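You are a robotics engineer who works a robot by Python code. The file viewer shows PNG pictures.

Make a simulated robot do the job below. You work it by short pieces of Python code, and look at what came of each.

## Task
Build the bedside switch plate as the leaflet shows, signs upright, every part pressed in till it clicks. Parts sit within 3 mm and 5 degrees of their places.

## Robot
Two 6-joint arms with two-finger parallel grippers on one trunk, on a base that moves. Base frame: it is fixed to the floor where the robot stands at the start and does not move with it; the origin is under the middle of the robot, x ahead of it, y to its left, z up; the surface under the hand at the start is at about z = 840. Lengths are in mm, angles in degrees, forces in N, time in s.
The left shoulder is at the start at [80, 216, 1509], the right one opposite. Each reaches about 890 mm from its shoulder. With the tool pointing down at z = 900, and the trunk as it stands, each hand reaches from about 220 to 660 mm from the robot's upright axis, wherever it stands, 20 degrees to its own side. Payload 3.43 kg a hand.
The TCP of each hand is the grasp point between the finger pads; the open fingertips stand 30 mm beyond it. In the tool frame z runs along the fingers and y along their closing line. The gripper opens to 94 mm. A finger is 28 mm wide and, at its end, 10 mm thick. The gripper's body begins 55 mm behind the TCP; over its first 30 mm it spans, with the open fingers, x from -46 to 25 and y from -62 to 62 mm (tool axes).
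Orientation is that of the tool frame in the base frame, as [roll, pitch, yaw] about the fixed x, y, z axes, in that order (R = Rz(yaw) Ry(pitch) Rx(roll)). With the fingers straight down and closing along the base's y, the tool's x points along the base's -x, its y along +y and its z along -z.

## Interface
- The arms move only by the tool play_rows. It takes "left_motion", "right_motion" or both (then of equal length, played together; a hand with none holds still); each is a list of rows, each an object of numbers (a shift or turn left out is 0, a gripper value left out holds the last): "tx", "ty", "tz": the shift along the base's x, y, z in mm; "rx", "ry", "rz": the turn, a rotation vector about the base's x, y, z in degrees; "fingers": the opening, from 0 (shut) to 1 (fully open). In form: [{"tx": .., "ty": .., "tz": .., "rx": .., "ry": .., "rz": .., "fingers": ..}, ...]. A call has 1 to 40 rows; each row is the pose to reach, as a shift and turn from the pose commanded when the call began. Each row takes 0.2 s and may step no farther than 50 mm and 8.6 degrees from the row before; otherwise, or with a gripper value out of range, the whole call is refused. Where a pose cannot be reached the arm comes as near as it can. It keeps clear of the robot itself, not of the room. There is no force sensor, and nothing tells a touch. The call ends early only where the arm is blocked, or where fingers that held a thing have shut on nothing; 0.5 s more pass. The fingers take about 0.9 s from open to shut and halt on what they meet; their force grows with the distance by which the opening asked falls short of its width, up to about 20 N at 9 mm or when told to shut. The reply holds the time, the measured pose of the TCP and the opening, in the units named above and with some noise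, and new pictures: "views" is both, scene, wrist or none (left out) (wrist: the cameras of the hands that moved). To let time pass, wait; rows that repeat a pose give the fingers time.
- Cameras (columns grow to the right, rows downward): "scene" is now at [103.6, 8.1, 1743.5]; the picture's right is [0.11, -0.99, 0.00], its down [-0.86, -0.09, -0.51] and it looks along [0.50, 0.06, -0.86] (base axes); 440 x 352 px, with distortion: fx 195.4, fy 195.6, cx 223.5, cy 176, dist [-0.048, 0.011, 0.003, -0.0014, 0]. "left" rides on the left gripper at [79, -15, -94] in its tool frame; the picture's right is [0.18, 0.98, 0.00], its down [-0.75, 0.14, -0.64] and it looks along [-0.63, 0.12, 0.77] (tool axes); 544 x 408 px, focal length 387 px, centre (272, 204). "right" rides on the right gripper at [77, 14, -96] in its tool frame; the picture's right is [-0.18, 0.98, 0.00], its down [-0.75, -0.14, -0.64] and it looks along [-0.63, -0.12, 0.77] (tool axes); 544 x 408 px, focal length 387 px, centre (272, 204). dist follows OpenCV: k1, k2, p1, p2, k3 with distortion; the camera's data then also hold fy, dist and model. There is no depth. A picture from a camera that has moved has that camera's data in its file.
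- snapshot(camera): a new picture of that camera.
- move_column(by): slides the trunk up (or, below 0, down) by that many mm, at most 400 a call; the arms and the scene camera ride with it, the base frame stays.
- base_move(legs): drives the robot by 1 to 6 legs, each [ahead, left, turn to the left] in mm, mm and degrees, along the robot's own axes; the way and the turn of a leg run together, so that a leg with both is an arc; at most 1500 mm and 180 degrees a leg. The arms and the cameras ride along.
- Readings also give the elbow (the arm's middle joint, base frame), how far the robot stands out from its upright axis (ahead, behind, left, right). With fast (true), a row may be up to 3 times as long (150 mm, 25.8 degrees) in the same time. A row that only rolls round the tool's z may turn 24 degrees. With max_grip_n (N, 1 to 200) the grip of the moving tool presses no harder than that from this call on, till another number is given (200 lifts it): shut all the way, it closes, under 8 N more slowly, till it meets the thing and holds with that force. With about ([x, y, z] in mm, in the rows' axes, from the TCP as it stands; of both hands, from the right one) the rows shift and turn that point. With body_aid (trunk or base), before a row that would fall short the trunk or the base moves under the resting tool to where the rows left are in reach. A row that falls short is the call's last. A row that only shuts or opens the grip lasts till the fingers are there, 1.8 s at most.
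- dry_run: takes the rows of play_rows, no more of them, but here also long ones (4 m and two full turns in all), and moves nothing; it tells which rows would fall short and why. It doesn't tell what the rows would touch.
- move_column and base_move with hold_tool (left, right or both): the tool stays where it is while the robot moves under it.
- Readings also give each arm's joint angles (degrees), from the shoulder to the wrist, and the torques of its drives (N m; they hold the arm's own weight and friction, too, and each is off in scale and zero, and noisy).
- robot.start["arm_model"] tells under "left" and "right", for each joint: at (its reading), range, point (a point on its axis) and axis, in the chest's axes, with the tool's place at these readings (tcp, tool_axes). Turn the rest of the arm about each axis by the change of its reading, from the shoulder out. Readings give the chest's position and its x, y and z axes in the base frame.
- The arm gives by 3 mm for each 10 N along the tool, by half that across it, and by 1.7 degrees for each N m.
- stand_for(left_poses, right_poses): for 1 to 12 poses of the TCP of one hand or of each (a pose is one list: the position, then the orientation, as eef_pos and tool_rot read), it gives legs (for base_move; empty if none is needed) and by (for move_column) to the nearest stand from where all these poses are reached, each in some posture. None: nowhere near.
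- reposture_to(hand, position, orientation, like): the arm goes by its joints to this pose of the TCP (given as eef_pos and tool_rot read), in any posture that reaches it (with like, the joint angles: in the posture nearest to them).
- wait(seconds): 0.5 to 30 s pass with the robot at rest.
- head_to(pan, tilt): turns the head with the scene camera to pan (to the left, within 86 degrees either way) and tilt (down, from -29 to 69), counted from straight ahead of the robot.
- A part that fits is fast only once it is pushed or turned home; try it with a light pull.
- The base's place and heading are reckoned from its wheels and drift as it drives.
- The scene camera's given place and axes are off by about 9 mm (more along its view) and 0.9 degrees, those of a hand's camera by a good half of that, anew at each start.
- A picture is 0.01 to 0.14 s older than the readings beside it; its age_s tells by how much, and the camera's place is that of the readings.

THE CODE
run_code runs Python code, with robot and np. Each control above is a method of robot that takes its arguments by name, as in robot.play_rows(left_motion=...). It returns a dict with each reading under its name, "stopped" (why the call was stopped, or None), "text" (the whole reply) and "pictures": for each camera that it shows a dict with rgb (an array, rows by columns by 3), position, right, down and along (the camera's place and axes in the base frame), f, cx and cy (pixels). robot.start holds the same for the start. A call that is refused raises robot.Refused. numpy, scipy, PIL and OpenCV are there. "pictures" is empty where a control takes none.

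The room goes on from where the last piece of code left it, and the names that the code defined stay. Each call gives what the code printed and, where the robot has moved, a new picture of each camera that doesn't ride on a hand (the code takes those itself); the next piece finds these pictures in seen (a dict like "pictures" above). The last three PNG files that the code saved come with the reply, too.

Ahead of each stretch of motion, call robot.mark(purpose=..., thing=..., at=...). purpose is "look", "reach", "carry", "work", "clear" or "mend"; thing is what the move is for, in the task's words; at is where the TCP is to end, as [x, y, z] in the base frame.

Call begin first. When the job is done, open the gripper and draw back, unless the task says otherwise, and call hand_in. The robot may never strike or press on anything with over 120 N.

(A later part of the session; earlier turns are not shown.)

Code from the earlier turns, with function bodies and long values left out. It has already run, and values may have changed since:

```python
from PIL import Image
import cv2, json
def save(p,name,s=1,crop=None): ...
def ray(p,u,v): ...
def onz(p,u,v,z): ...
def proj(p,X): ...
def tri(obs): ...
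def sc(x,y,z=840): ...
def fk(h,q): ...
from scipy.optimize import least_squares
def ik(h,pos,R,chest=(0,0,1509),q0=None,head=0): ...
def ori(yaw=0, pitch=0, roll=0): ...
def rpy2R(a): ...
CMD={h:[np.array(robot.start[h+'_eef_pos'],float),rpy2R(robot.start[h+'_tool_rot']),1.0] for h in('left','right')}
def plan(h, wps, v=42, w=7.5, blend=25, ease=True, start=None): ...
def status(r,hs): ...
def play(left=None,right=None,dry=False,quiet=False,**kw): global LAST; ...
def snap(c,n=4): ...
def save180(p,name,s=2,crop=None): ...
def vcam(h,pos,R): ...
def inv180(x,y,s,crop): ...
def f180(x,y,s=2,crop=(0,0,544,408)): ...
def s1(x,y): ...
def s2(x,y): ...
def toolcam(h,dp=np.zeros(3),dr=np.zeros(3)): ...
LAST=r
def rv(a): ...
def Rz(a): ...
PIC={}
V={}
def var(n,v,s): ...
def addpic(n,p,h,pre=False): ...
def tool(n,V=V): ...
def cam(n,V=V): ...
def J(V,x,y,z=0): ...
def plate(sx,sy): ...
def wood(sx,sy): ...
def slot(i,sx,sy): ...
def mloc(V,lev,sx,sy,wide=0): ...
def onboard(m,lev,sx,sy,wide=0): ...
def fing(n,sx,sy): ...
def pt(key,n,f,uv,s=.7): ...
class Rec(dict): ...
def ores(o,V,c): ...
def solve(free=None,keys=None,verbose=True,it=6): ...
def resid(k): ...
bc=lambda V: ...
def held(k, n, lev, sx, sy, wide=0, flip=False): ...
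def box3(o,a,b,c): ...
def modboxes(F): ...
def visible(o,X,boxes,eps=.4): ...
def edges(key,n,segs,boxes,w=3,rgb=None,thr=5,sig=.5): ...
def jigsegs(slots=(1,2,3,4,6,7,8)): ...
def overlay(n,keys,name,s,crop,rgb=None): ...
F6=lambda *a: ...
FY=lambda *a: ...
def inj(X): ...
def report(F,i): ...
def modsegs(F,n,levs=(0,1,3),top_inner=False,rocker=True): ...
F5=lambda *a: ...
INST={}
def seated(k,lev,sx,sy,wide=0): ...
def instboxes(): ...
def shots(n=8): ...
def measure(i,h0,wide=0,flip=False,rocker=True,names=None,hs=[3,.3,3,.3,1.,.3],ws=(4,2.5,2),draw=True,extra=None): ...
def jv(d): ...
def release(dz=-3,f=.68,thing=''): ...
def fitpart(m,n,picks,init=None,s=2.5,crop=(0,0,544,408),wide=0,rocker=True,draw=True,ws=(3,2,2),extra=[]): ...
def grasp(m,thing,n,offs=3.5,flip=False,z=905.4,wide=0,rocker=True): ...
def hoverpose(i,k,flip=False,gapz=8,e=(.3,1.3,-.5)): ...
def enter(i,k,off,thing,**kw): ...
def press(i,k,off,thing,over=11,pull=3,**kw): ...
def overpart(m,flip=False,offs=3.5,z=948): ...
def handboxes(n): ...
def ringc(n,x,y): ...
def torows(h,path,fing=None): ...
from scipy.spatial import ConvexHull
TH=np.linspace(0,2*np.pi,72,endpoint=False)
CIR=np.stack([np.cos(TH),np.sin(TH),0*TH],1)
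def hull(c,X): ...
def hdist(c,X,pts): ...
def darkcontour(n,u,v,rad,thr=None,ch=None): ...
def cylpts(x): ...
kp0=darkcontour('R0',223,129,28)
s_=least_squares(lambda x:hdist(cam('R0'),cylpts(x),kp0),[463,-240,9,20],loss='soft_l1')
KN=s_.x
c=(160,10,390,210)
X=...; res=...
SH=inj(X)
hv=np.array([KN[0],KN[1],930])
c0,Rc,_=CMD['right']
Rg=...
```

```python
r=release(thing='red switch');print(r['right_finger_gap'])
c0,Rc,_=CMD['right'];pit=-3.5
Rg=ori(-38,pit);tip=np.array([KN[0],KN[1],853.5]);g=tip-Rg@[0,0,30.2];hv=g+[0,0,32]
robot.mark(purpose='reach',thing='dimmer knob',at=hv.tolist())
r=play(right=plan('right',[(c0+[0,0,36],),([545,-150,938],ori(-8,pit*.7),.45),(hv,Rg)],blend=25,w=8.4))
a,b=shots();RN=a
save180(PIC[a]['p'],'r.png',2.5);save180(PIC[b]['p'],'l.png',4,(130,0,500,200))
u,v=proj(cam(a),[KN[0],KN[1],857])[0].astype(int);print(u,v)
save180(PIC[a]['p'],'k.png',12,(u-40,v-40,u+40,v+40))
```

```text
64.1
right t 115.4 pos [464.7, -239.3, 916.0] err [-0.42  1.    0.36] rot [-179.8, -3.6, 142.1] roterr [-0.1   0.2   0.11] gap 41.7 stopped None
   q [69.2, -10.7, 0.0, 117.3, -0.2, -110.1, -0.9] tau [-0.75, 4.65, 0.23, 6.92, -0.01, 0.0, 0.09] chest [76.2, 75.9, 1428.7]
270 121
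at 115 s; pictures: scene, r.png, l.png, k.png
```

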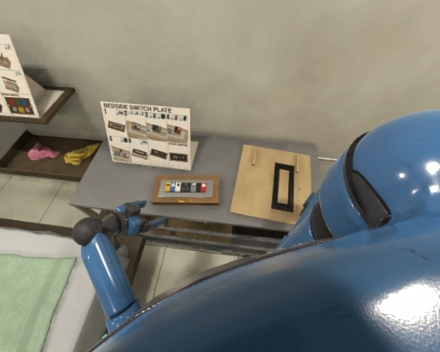

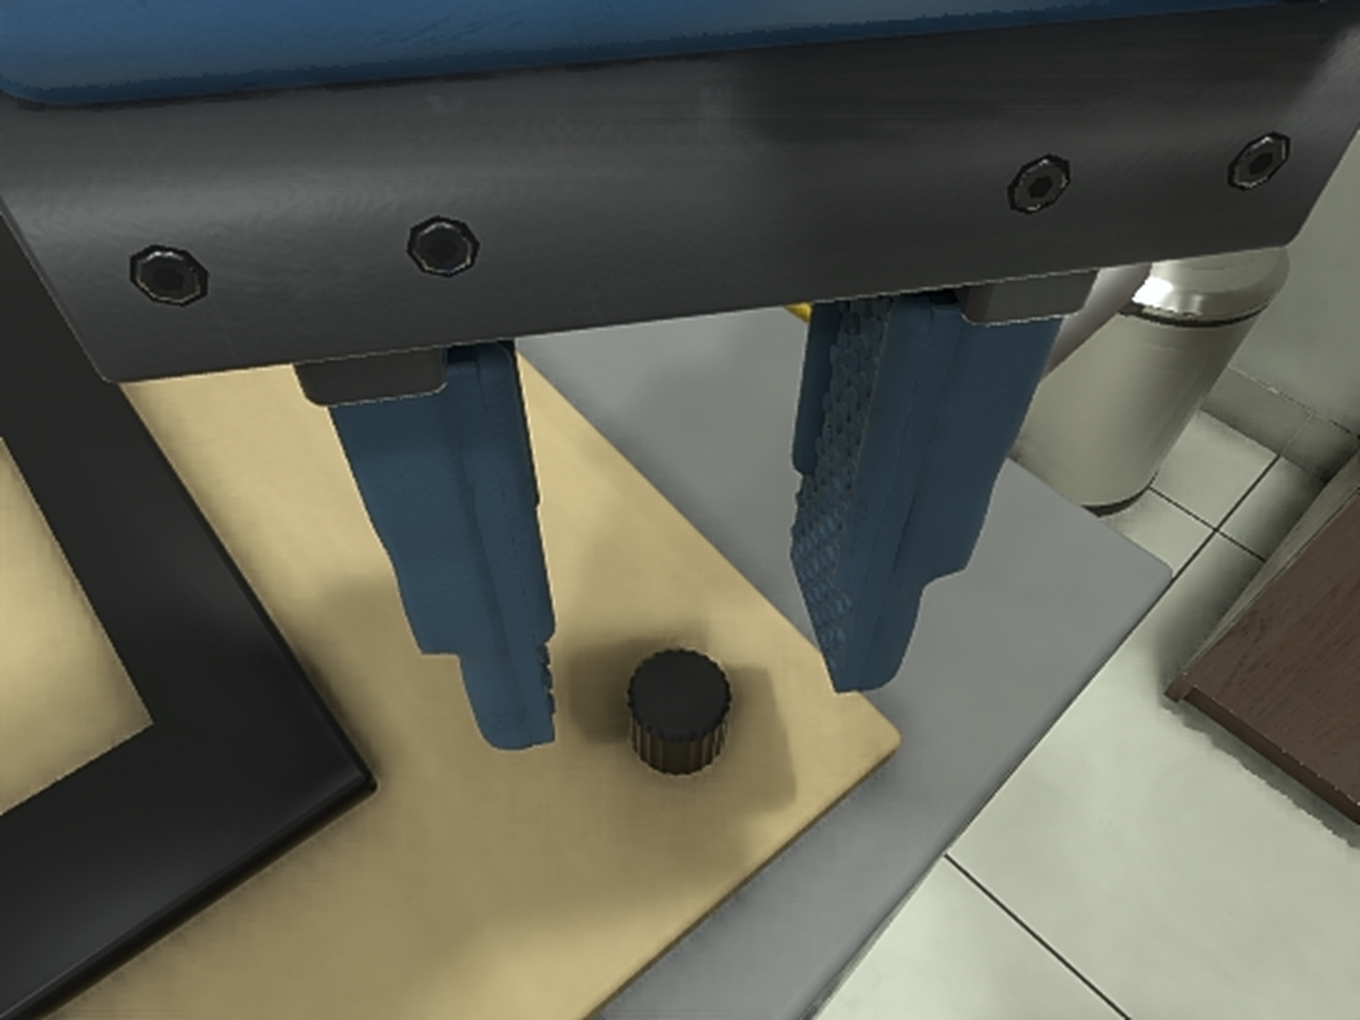

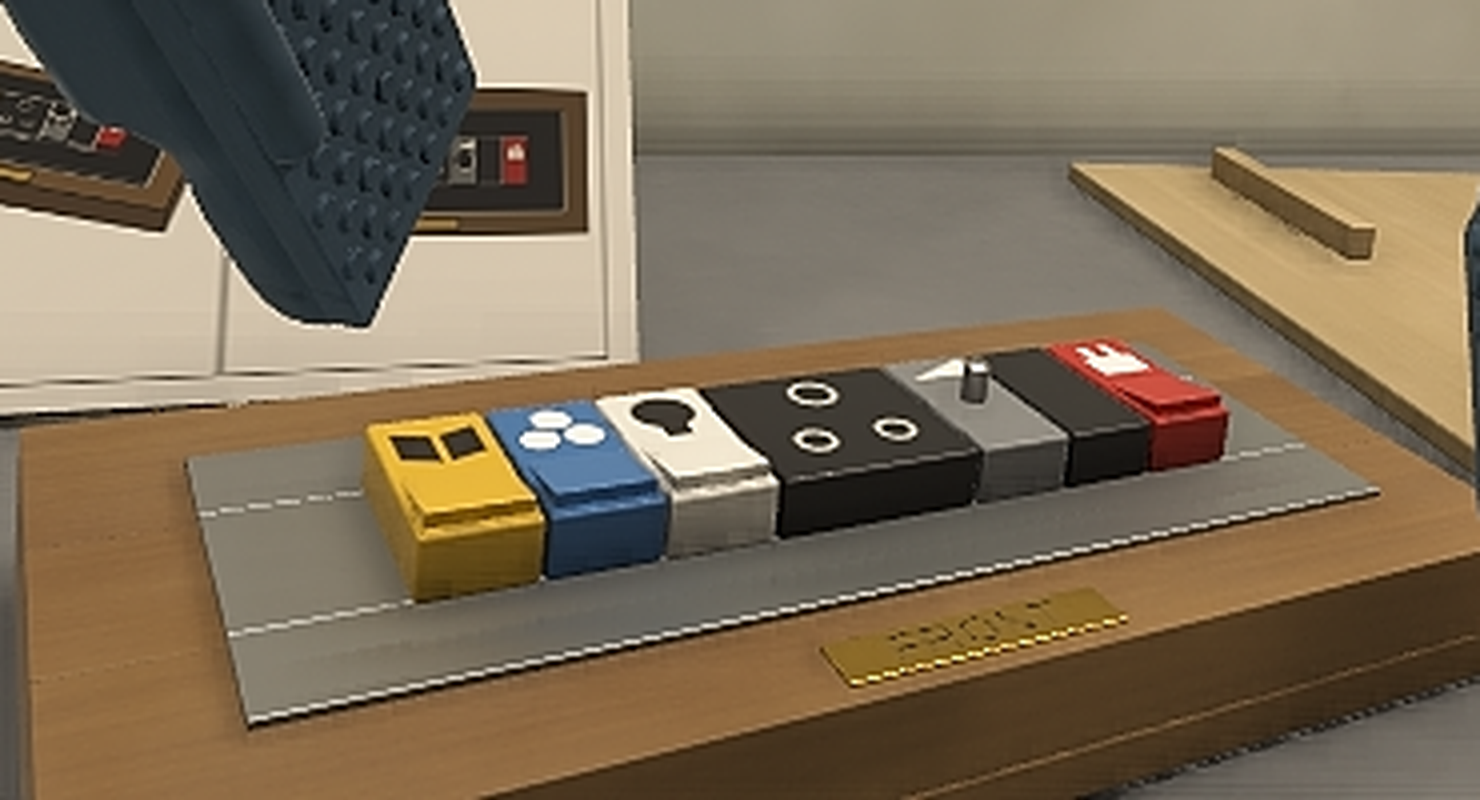

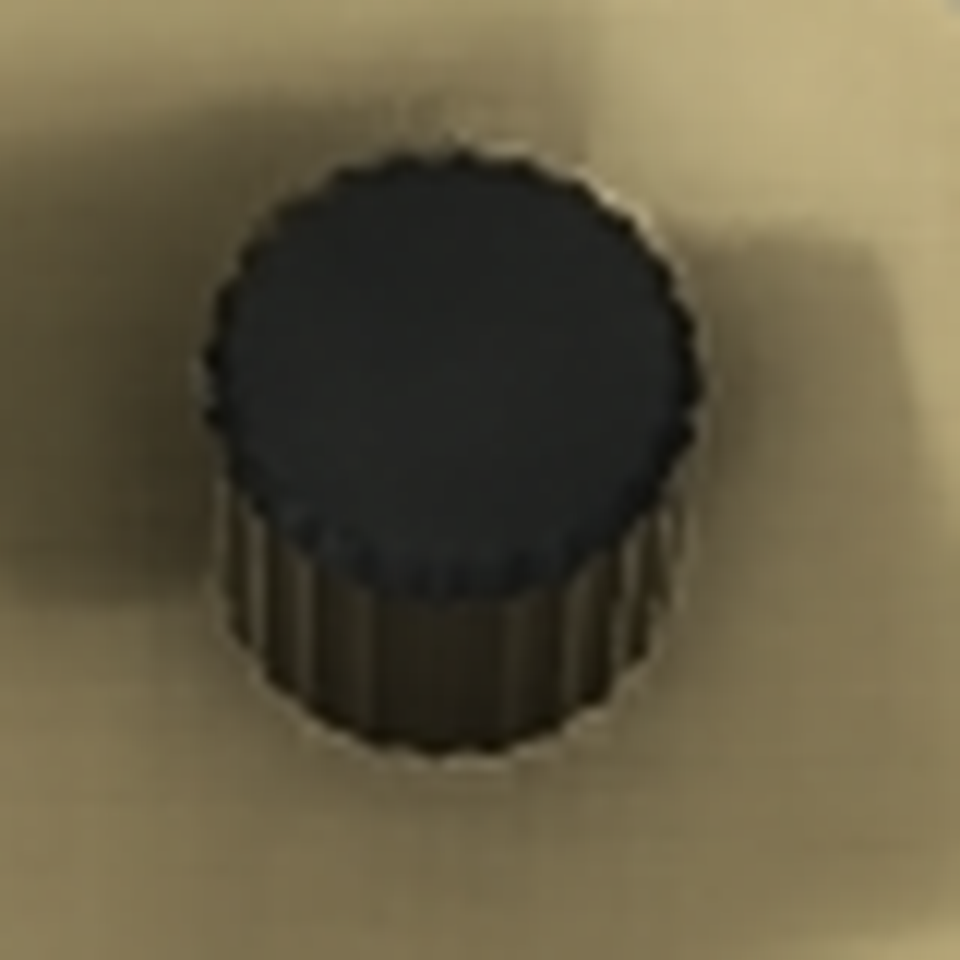

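```python
c=(u-40,v-40,u+40,v+40)
topp=np.array([f180(x,y,12,c) for x,y in((450,148),(330,178),(245,255),(203,370),(580,183),(665,260),(704,375),(450,603),(300,550),(600,552))])
botp=np.array([f180(x,y,12,c) for x,y in((450,758),(340,732),(240,645),(560,733),(645,655))])
def kres(x):
    cc=cam(a);z=V['board'][0]
    return np.r_[hdist(cc,CIR*x[2]+[x[0],x[1],z+x[3]],topp),hdist(cc,CIR*x[2]+[x[0],x[1],z],botp)]
s_=least_squares(kres,KN);KN=s_.x;print(KN,s_.fun)
e=tool(a)[0]-CMD['right'][0];print(e)
tip=np.array([KN[0],KN[1],V['board'][0]+4.8]);g=tip-Rg@[0,0,30.2];g[:2]-=e[:2]*.8
robot.mark(purpose='reach',thing='dimmer knob',at=g.tolist())
r=play(right=plan('right',[(g+[0,0,14],Rg),(g,Rg)],v=14,blend=5)+[(g,Rg,0.)])
a,b=shots();RN2=a
u,v=proj(cam(a),[KN[0],KN[1],857])[0].astype(int);print(u,v)
save180(PIC[a]['p'],'k.png',10,(u-55,v-55,u+55,v+55));print(tool(a)[0]-CMD['right'][0])
```

```text
[ 464.4  -239.02    9.24   15.37] [-0.01 -0.07 -0.2   0.25 -0.14  0.    0.34  0.13 -0.11 -0.4  -0.09 -0.17  0.28  0.09  0.07]
[0.26 0.98 0.37]
right t 117.6 pos [465.3, -240.3, 884.3] err [-0.34  0.65  0.13] rot [-179.8, -3.7, 142.1] roterr [-0.03  0.28  0.11] gap 17.4 stopped None
   q [69.1, -11.1, 0.0, 112.0, -0.3, -104.4, -0.9] tau [-0.48, 5.15, 0.09, 6.5, 0.09, -0.08, 0.05] chest [76.0, 76.0, 1428.7]
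272 153
[-0.11  0.35  0.45]
at 118 s; pictures: scene, k.png
```

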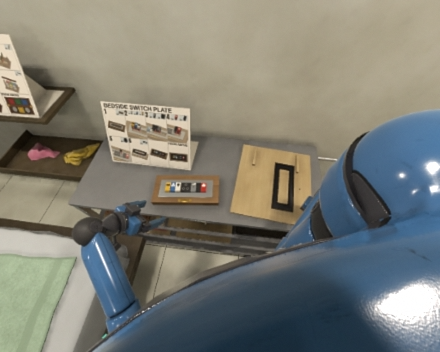

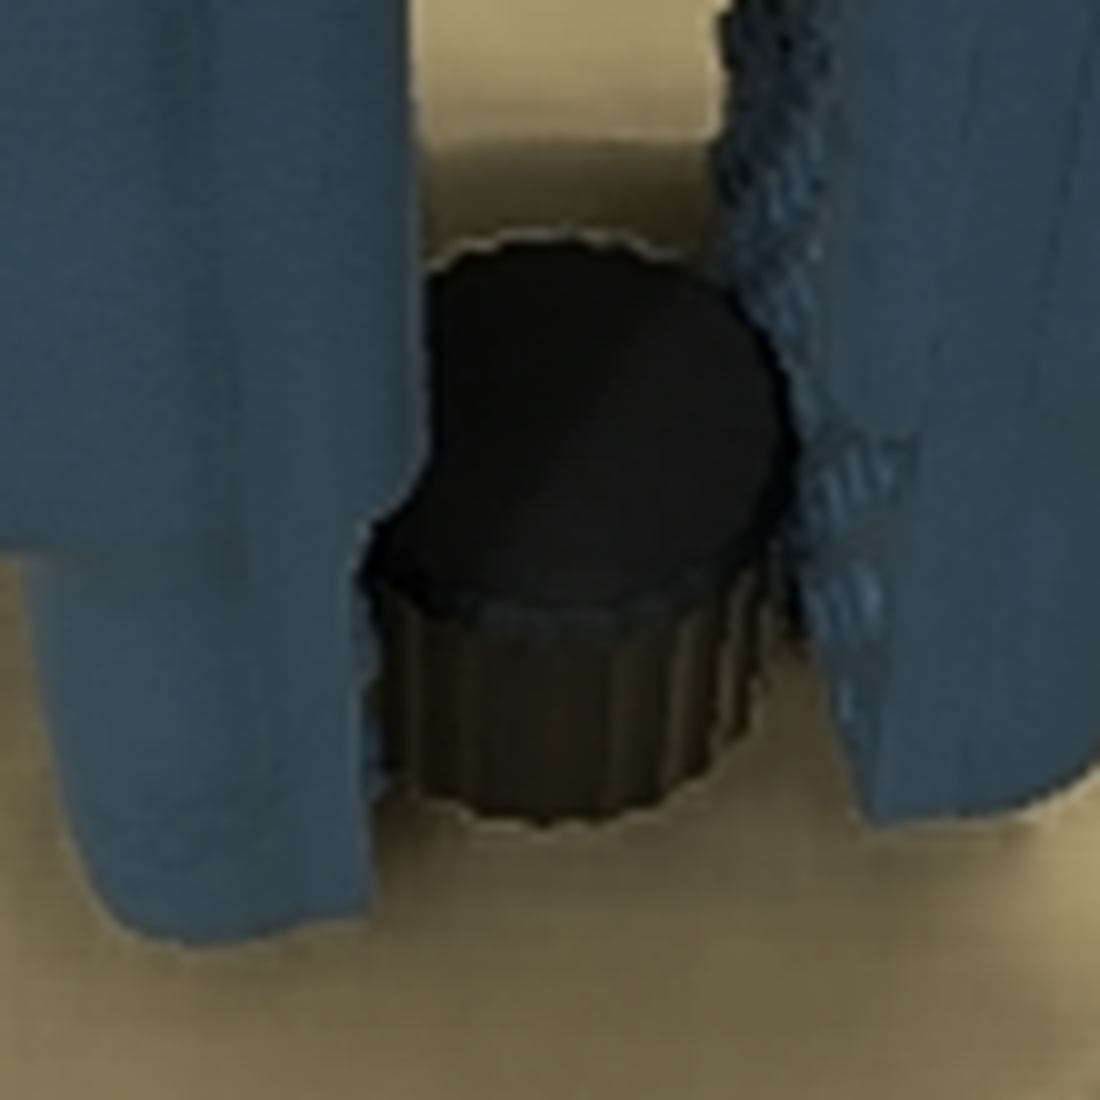

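```python
c=(u-55,v-55,u+55,v+55);KC=c
topp=np.array([f180(x,y,10,c) for x,y in((565,236),(490,247),(440,275),(650,254),(725,297),(778,365),(802,450),(570,648),(440,615),(700,605))])
botp=np.array([f180(x,y,10,c) for x,y in((560,829),(480,819),(420,793),(650,808),(710,772),(750,730))])
def kres(x):
    cc=cam(a);z=V['board'][0]
    return np.r_[hdist(cc,CIR*KN[2]+[x[0],x[1],z+x[2]],topp),hdist(cc,CIR*KN[2]+[x[0],x[1],z],botp)]
s_=least_squares(kres,KN[[0,1,3]]);print(s_.x,s_.fun)
t,R=tool(a);KB=R.T@(np.r_[s_.x[:2],V['board'][0]]-t);KA=R.T@[0,0,1.];KH=s_.x[2];print(KB,KA)
Ri=Rz(22)@CMD['right'][1];sh=J(V,*SH);hv=sh+[0,0,5.5]-Ri@KB-[0,.8,0];print(hv)
c0,Rc,_=CMD['right']
path=plan('right',[(c0+[0,0,32],),([545,-150,940],Rz(5)@Rc),(hv+[0,0,14],Ri),(hv,Ri)],blend=22,w=8.4)
r=play(right=path,dry=True);assert 'every row is in reach' in r['text']
robot.mark(purpose='carry',thing='dimmer knob',at=hv.tolist())
r=play(right=path)
a,b=shots()
def instsegs(n,ks=None):
    S=[]
    for kk,wd in INST.items():
        if ks and kk not in ks: continue
        F=lambda *x,kk=kk,wd=wd:seated(kk,*x,wide=wd)
        S+=[(F(0,1,1),F(0,1,-1))]
    return S
def locate(a,b,extra=[],ws=(4,2.5,2)):
    for w in ws:
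        bx=handboxes(a)+instboxes()+extra
        edges('ej'+a,a,jigsegs(()),bx,w);edges('ej'+b,b,jigsegs(()),bx+handboxes(b),min(w,2.5))
        solve(free=['e'+a,'e'+b],keys=['ej'+a,'ej'+b],verbose=0)
    print(V['e'+a],V['e'+b],'tool-cmd',tool(a)[0]-PIC[a]['p']['cmd'][0])
locate(a,b)
t,R=tool(a);print('knob bottom vs shaft top',inj(t+R@KB)-SH,'axis',R@KA)
overlay(a,['ej'+a],'r.png',2.5,(0,0,544,300));save180(PIC[a]['p'],'k.png',10,KC)
ul,vl=proj(cam(b),sh)[0].astype(int);LC=(ul-35,vl-25,ul+35,vl+40);save180(PIC[b]['p'],'l.png',16,LC)
```

```text
[ 464.06 -239.71   15.07] [-0.04 -0.31 -1.16 -0.21 -0.22 -0.33  0.09 -0.58 -0.87 -0.98  0.03  0.17  0.38 -0.13  0.01  0.35]
[-0.54 -0.11 35.44] [ 0.06 -0.   -1.  ]
[586.36 254.38 939.37]
16 rows every row is in reach
right t 121.2 pos [588.2, 254.9, 938.7] err [ 1.84  0.52 -0.67] rot [180.0, -3.8, 164.1] roterr [0.08 0.29 0.1 ] gap 17.4 stopped None
   q [-12.4, 19.4, 0.0, 85.3, 3.3, -106.7, 59.6] tau [-0.33, 13.36, 0.06, 6.7, 0.22, 0.03, -0.01] chest [76.1, 75.8, 1428.7]
[-0.78  0.09  0.18 -0.06  0.05 -0.07] [ 0.77  0.23 -0.17  0.1   0.05  0.03] tool-cmd [ 0.99  0.41 -0.13]
knob bottom vs shaft top [ 0.79 -0.4   5.38] axis [ 0. -0.  1.]
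at 121 s; pictures: scene, r.png, k.png, l.png
```

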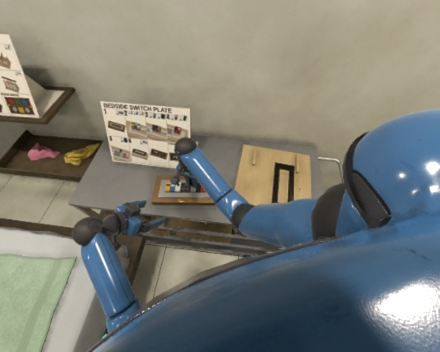

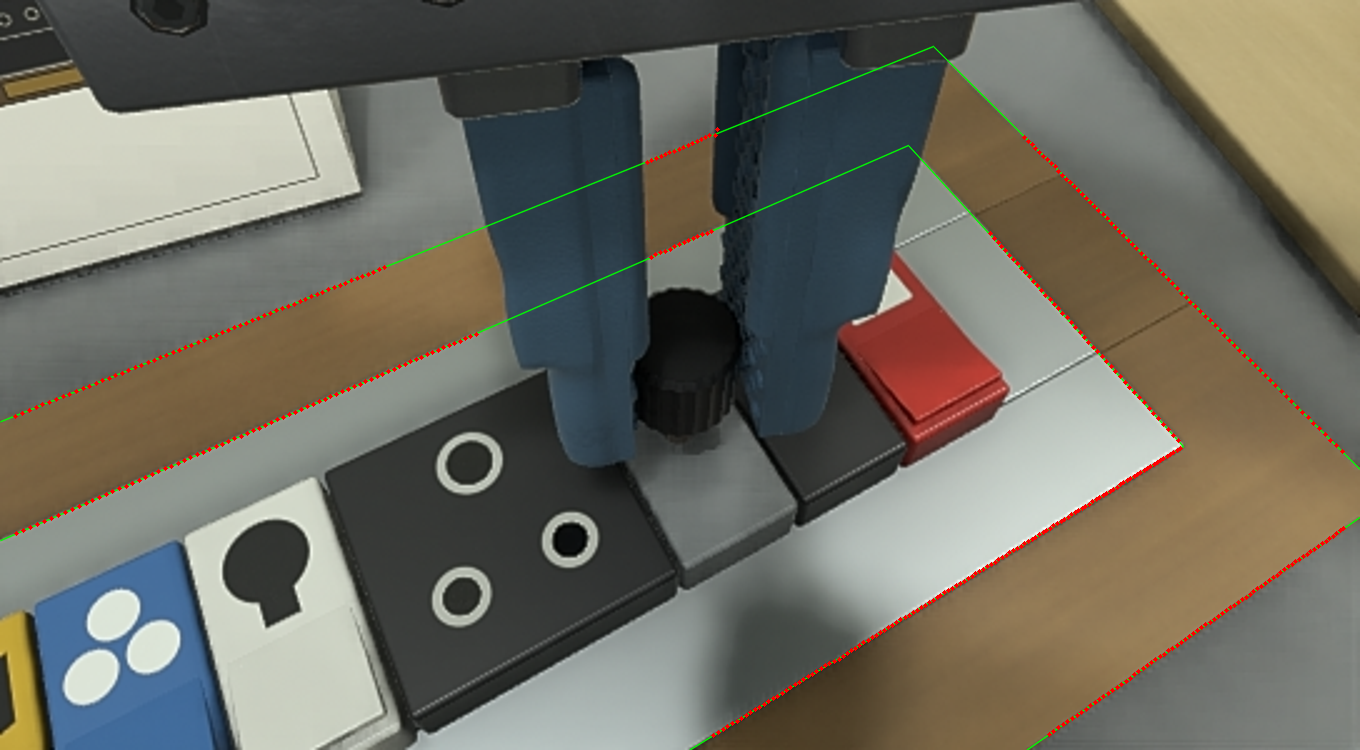

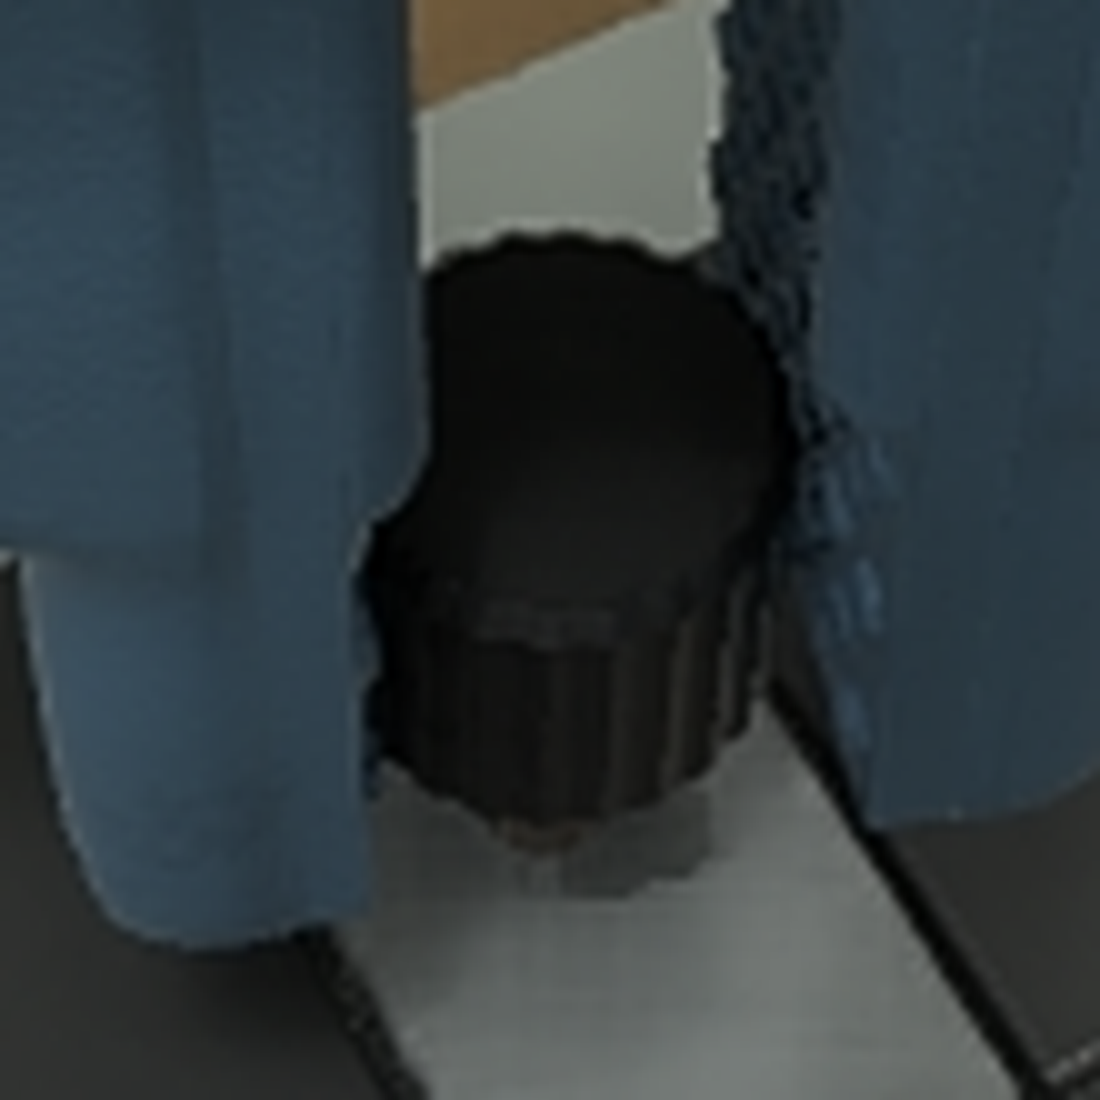

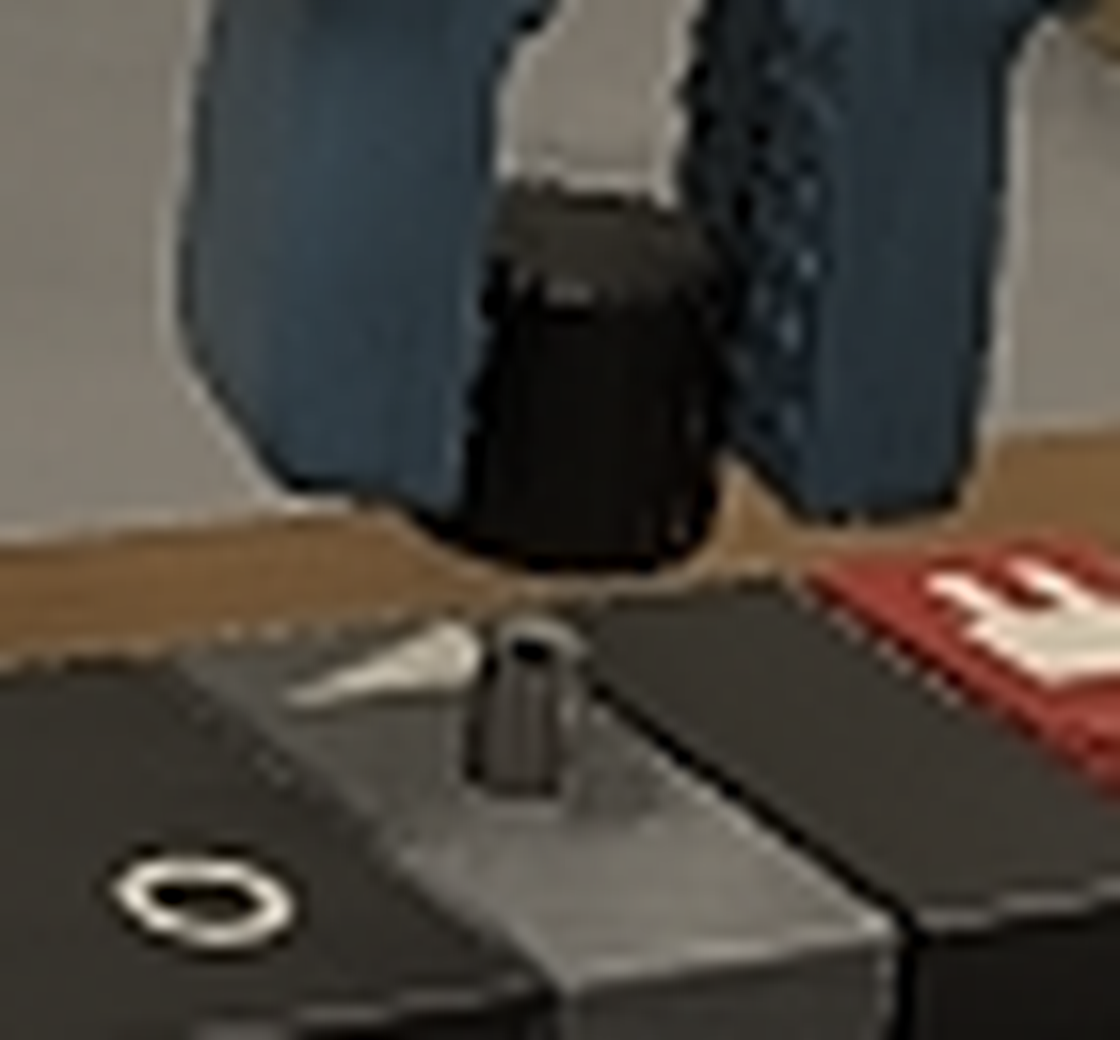

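```python
lb=np.array([f180(x,y,16,LC) for x,y in((400,510),(450,550),(520,573),(600,577),(670,567),(712,530))]);lt=np.array([f180(x,y,16,LC) for x,y in((530,180),(600,186),(660,203))])
def kres2(x):
    C=CIR*x[4]
    return np.r_[hdist(cam(a),C+x[:3]+[0,0,x[3]],topp[:7]),hdist(cam(a),C+x[:3],botp),hdist(cam(b),C+x[:3],lb),hdist(cam(b),C+x[:3]+[0,0,x[3]],lt)]
s_=least_squares(kres2,np.r_[t+R@KB,15,9.2]);print(inj(s_.x[:3])-SH,s_.x[3:],s_.fun)
def T(p,s,crop): return np.stack([(crop[2]-.5-p[:,0])*s,(crop[3]-.5-p[:,1])*s],1)
print('shaft top in left',T(proj(cam(b),sh),16,LC))
for n,s,crop,nm in((a,10,KC,'k.png'),(b,16,LC,'l.png')):
    save180(PIC[n]['p'],nm,s,crop);im=np.array(Image.open(nm))
    for X,col in((CIR*s_.x[4]+s_.x[:3],(0,255,0)),(CIR*s_.x[4]+s_.x[:3]+[0,0,s_.x[3]],(0,255,0)),(CIR*3+sh+[0,0,-10],(255,0,0)),(CIR*2+sh,(255,0,0))):
        cv2.polylines(im,[T(proj(cam(n),X),s,crop).round().astype(np.int32)],True,col,1,cv2.LINE_AA)
    Image.fromarray(im).save(nm)
```

```text
[-0.33  0.07  6.74] [16.1   8.78] [ 0.25  0.11 -0.6  -0.05 -0.08 -0.14  0.43 -0.31  0.02  0.48 -0.5  -0.2   0.33  0.23  0.29  0.28 -0.09 -0.3   0.02  0.27  0.21 -0.05]
shaft top in left [[538.34 626.69]]
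at 121 s; pictures: k.png, l.png
```

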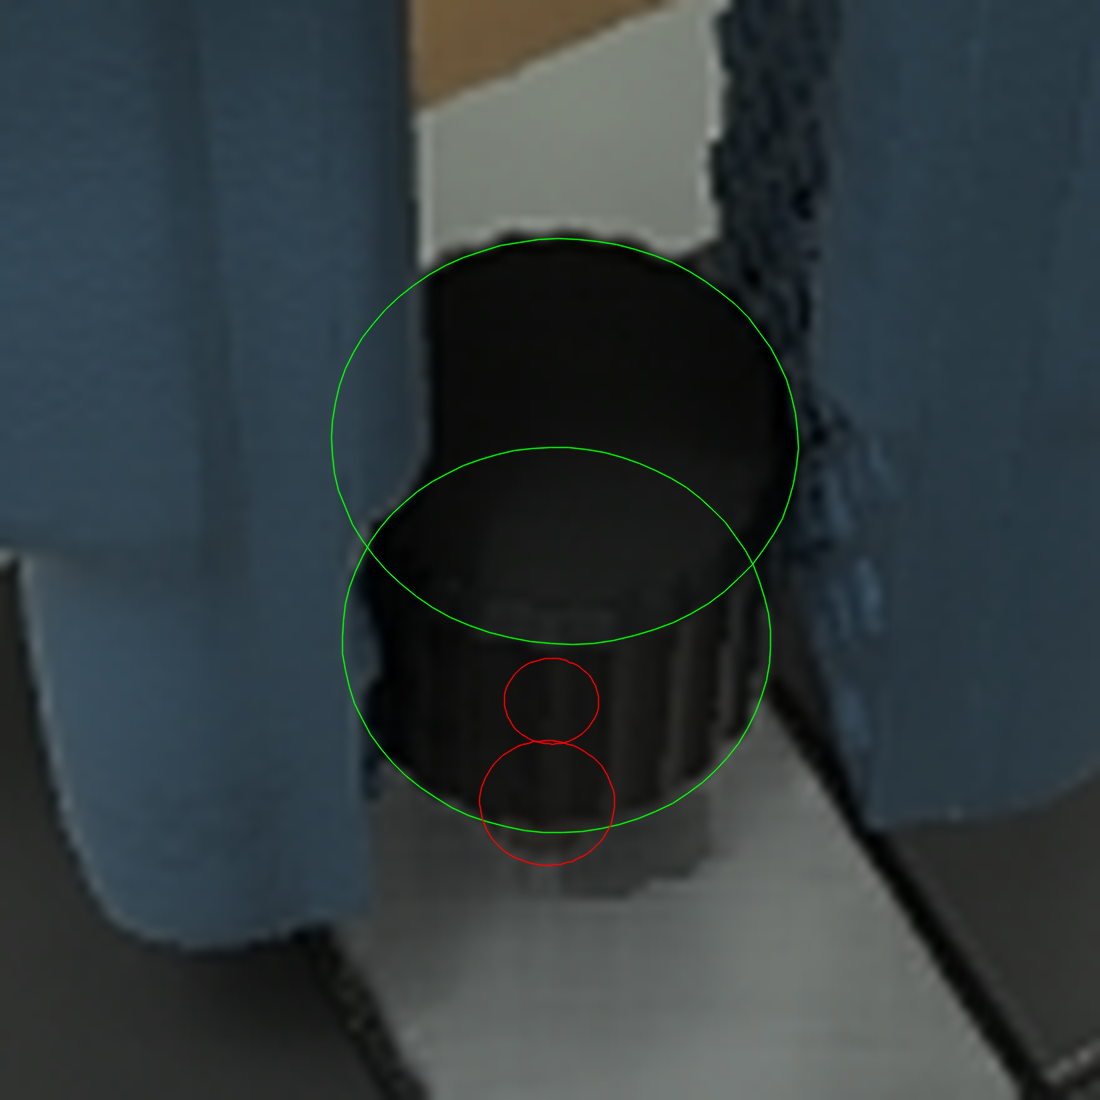

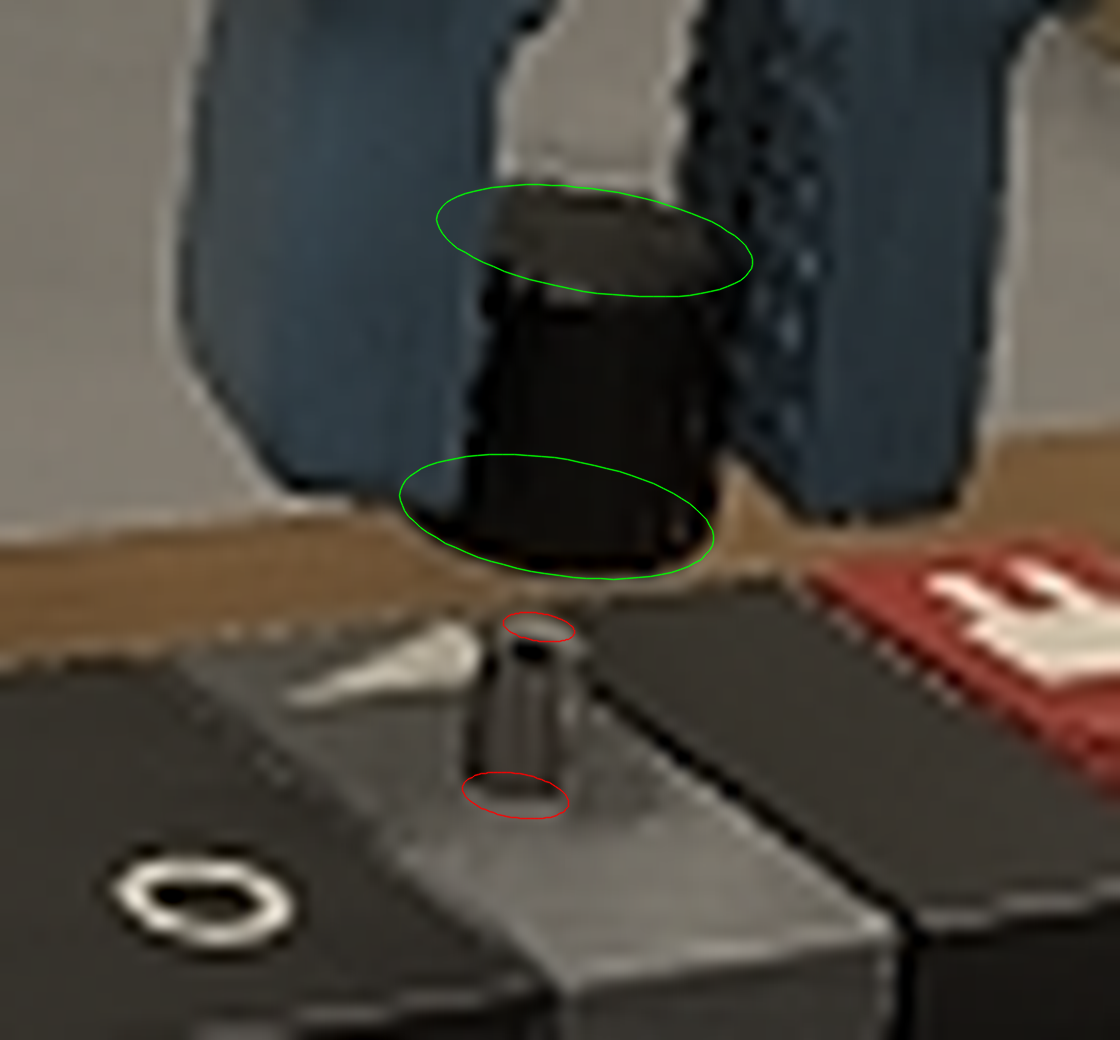

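```python
t,R=tool(a);KB=R.T@(s_.x[:3]-t);print(KB)
c0,Rc,_=CMD['right']
robot.mark(purpose='carry',thing='dimmer knob',at=(c0+[0,0,-10.5]).tolist())
r=play(right=[(c0+[0,0,-z],Rc,0.) for z in(2,4.5,6.5,8.5,10.5)])
def kcheck():
    a,b=shots();locate(a,b);t,R=tool(a);print('knob bottom vs shaft top',inj(t+R@KB)-SH,'axis',R@KA)
    save180(PIC[a]['p'],'k.png',8,KC);save180(PIC[b]['p'],'l.png',12,LC);return a,b
a,b=kcheck()
```

```text
[ 0.76 -0.01 34.16]
right t 122.5 pos [586.9, 253.2, 927.9] err [ 0.54 -1.18 -0.97] rot [-179.9, -3.8, 164.1] roterr [-0.01  0.32  0.11] gap 17.4 stopped None
   q [-12.4, 19.1, 0.0, 83.9, 3.3, -105.0, 59.5] tau [-0.71, 14.3, -0.08, 6.6, 0.09, 0.0, 0.08] chest [76.1, 76.1, 1428.7]
[ 0.06  1.18  0.45  0.03 -0.01 -0.1 ] [ 0.66  0.25 -0.09  0.1   0.05  0.06] tool-cmd [ 0.68  0.19 -0.04]
knob bottom vs shaft top [-0.63 -0.13 -3.67] axis [ 0. -0.  1.]
at 123 s; pictures: scene, k.png, l.png
```

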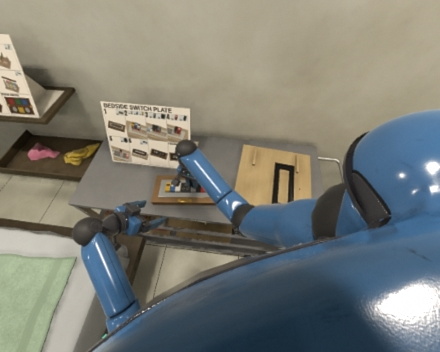

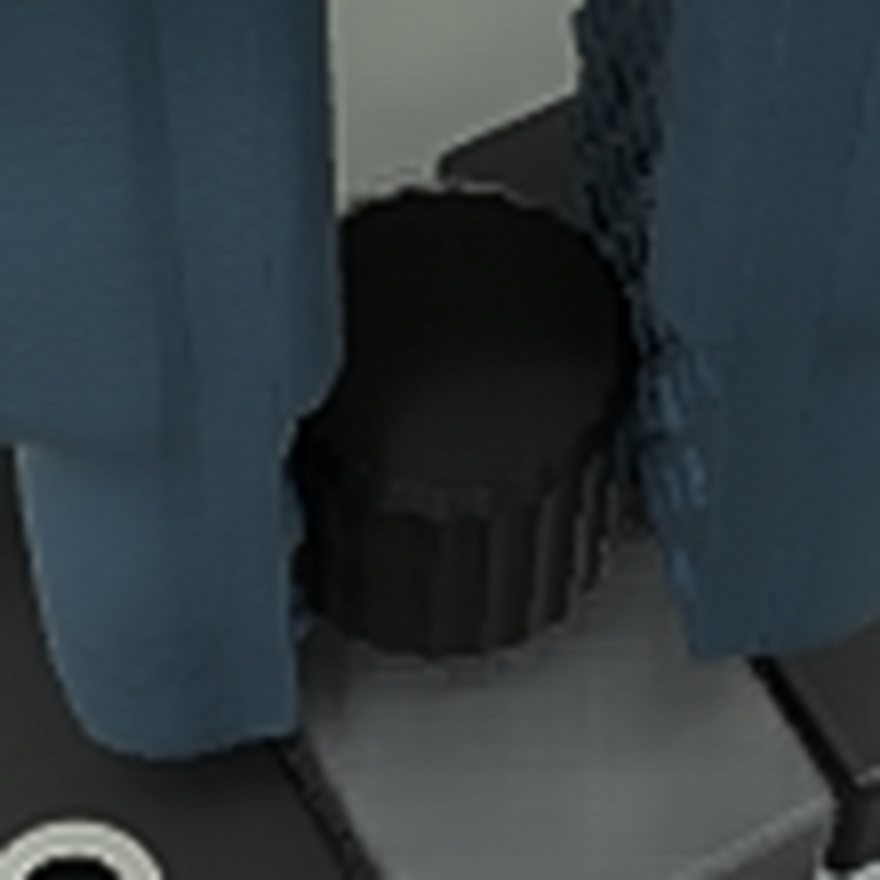

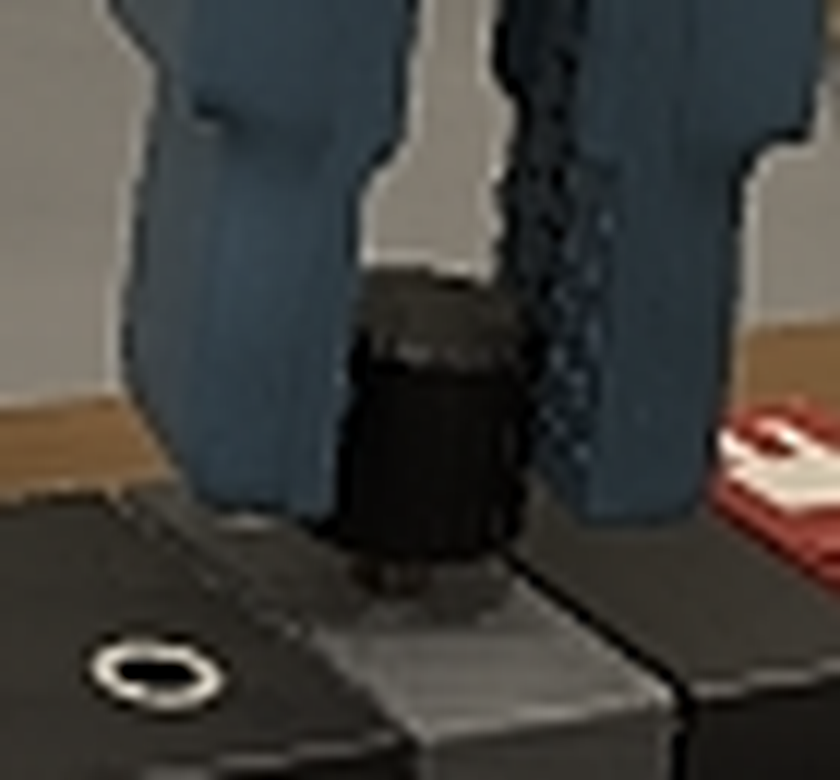

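```python
c0,Rc,_=CMD['right'];d=jv([.35,.1,0])
robot.mark(purpose='work',thing='dimmer knob',at=(c0+d+[0,0,-6]).tolist())
r=play(right=[(c0+d+[0,0,-z],Rc,0.) for z in(3,6.5,10,13,16)])
a,b=kcheck()
```

```text
right t 123.9 pos [586.8, 254.3, 919.8] err [ 0.1  -0.2   6.93] rot [180.0, -3.7, 164.2] roterr [0.05 0.19 0.2 ] gap 17.9 stopped None
   q [-12.4, 19.2, 0.0, 82.0, 3.3, -103.2, 59.3] tau [-0.38, 7.99, 0.2, 2.61, 0.14, 0.93, 0.04] chest [74.3, 75.2, 1427.8]
[-0.09  0.62  0.58 -0.05  0.   -0.07] [0.35 0.28 0.21 0.01 0.07 0.06] tool-cmd [0.41 0.36 7.74]
knob bottom vs shaft top [ -0.46   0.16 -11.9 ] axis [-0. -0.  1.]
at 124 s; pictures: scene, k.png, l.png
```

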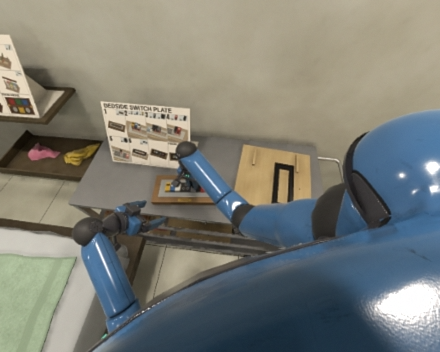

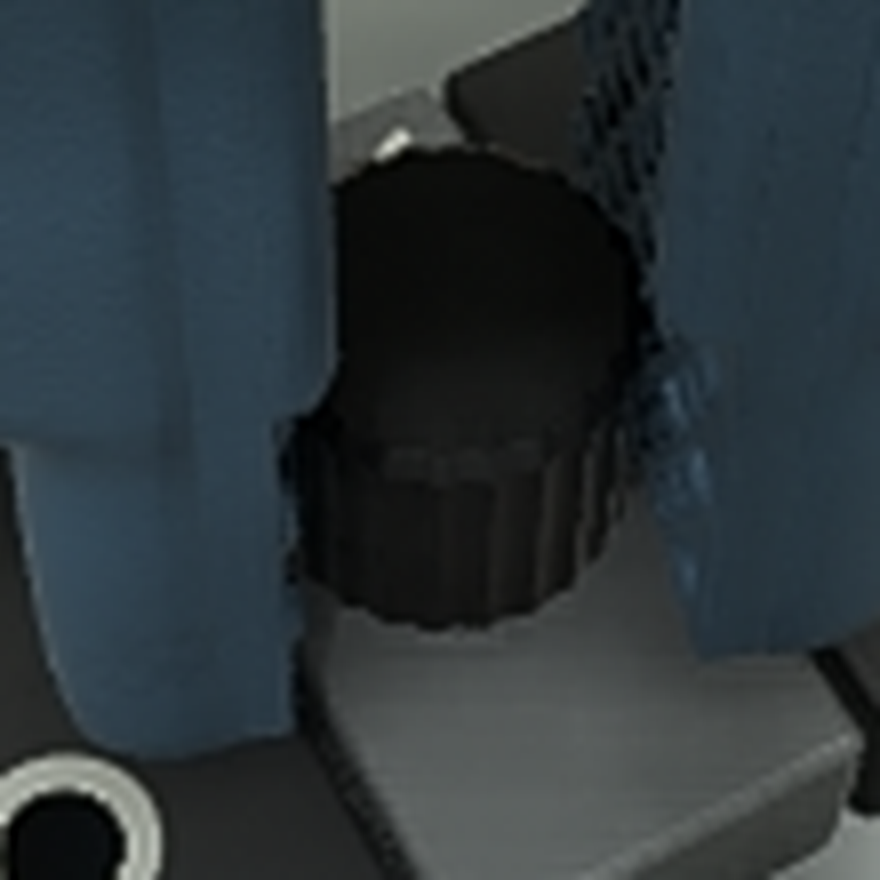

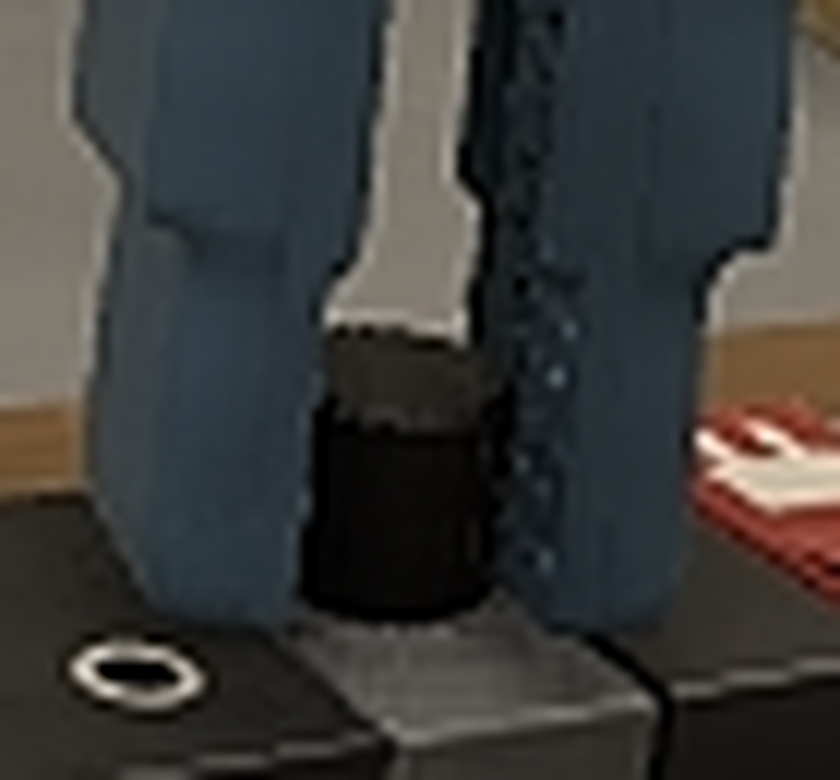

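```python
tp2=np.array([f180(x,y,8,KC) for x,y in((450,147),(380,162),(335,188),(520,160),(590,195),(635,250))]);bp2=np.array([f180(x,y,8,KC) for x,y in((450,632),(385,622),(335,598),(520,618),(575,588),(610,545))])
lb2=np.array([f180(x,y,12,LC) for x,y in((305,595),(340,615),(400,624),(460,617),(492,595))]);lt2=np.array([f180(x,y,12,LC) for x,y in((340,325),(400,328),(460,341))])
def kres3(x):
    C=CIR*8.78;H=[0,0,16.1]
    return np.r_[hdist(cam(a),C+x+H,tp2),hdist(cam(a),C+x,bp2),hdist(cam(b),C+x,lb2),hdist(cam(b),C+x+H,lt2)]
s3=least_squares(kres3,sh+[0,0,-9]);print(inj(s3.x)-SH,inj(s3.x),s3.fun)
# height of the module faces, from the socket's ring seen in both cameras
X,res=tri([(cam(b),*f180(138,672,12,LC)),(cam(a),*f180(68,838,8,KC))]);print('face',inj(X),res)
t,R=tool(a);print('tips',[inj(t+R@[sx*14,0,30.2])[2] for sx in(1,-1)])
ap,bp_=a,b
c0,Rc,_=CMD['right'];U=t[2]-c0[2]+3
r=play(right=[(c0+[0,0,U*s],Rc,0.) for s in(.4,.8,1)])
a,b=kcheck()
```

```text
[-0.72  0.08 -7.91] [ -0.6  -34.77  14.4 ] [ 0.07 -0.15 -0.42 -0.29  0.05  0.23 -0.25 -0.02  0.35 -0.44 -0.06  0.1  -0.43  0.09 -0.02 -0.24 -0.36  0.05 -0.19 -0.24]
face [-8.16 -9.86 13.16] [array([-0.3, -0.1]), array([0.7, 0.1])]
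tips [np.float64(15.202322882278168), np.float64(13.425462904262758)]
right t 124.9 pos [586.6, 254.8, 923.5] err [-0.1   0.3  -0.12] rot [180.0, -3.7, 164.1] roterr [0.05 0.19 0.1 ] gap 17.6 stopped None
   q [-12.4, 19.1, 0.0, 83.0, 3.3, -104.0, 59.4] tau [-0.31, 14.09, -0.01, 6.37, 0.16, -0.06, 0.06] chest [74.9, 75.8, 1428.4]
[ 0.26  0.42 -0.13 -0.05  0.01 -0.02] [0.63 0.46 0.02 0.07 0.08 0.04] tool-cmd [0.57 0.56 0.19]
knob bottom vs shaft top [-0.34  0.34 -8.7 ] axis [ 0. -0.  1.]
at 125 s; pictures: scene, k.png, l.png
```

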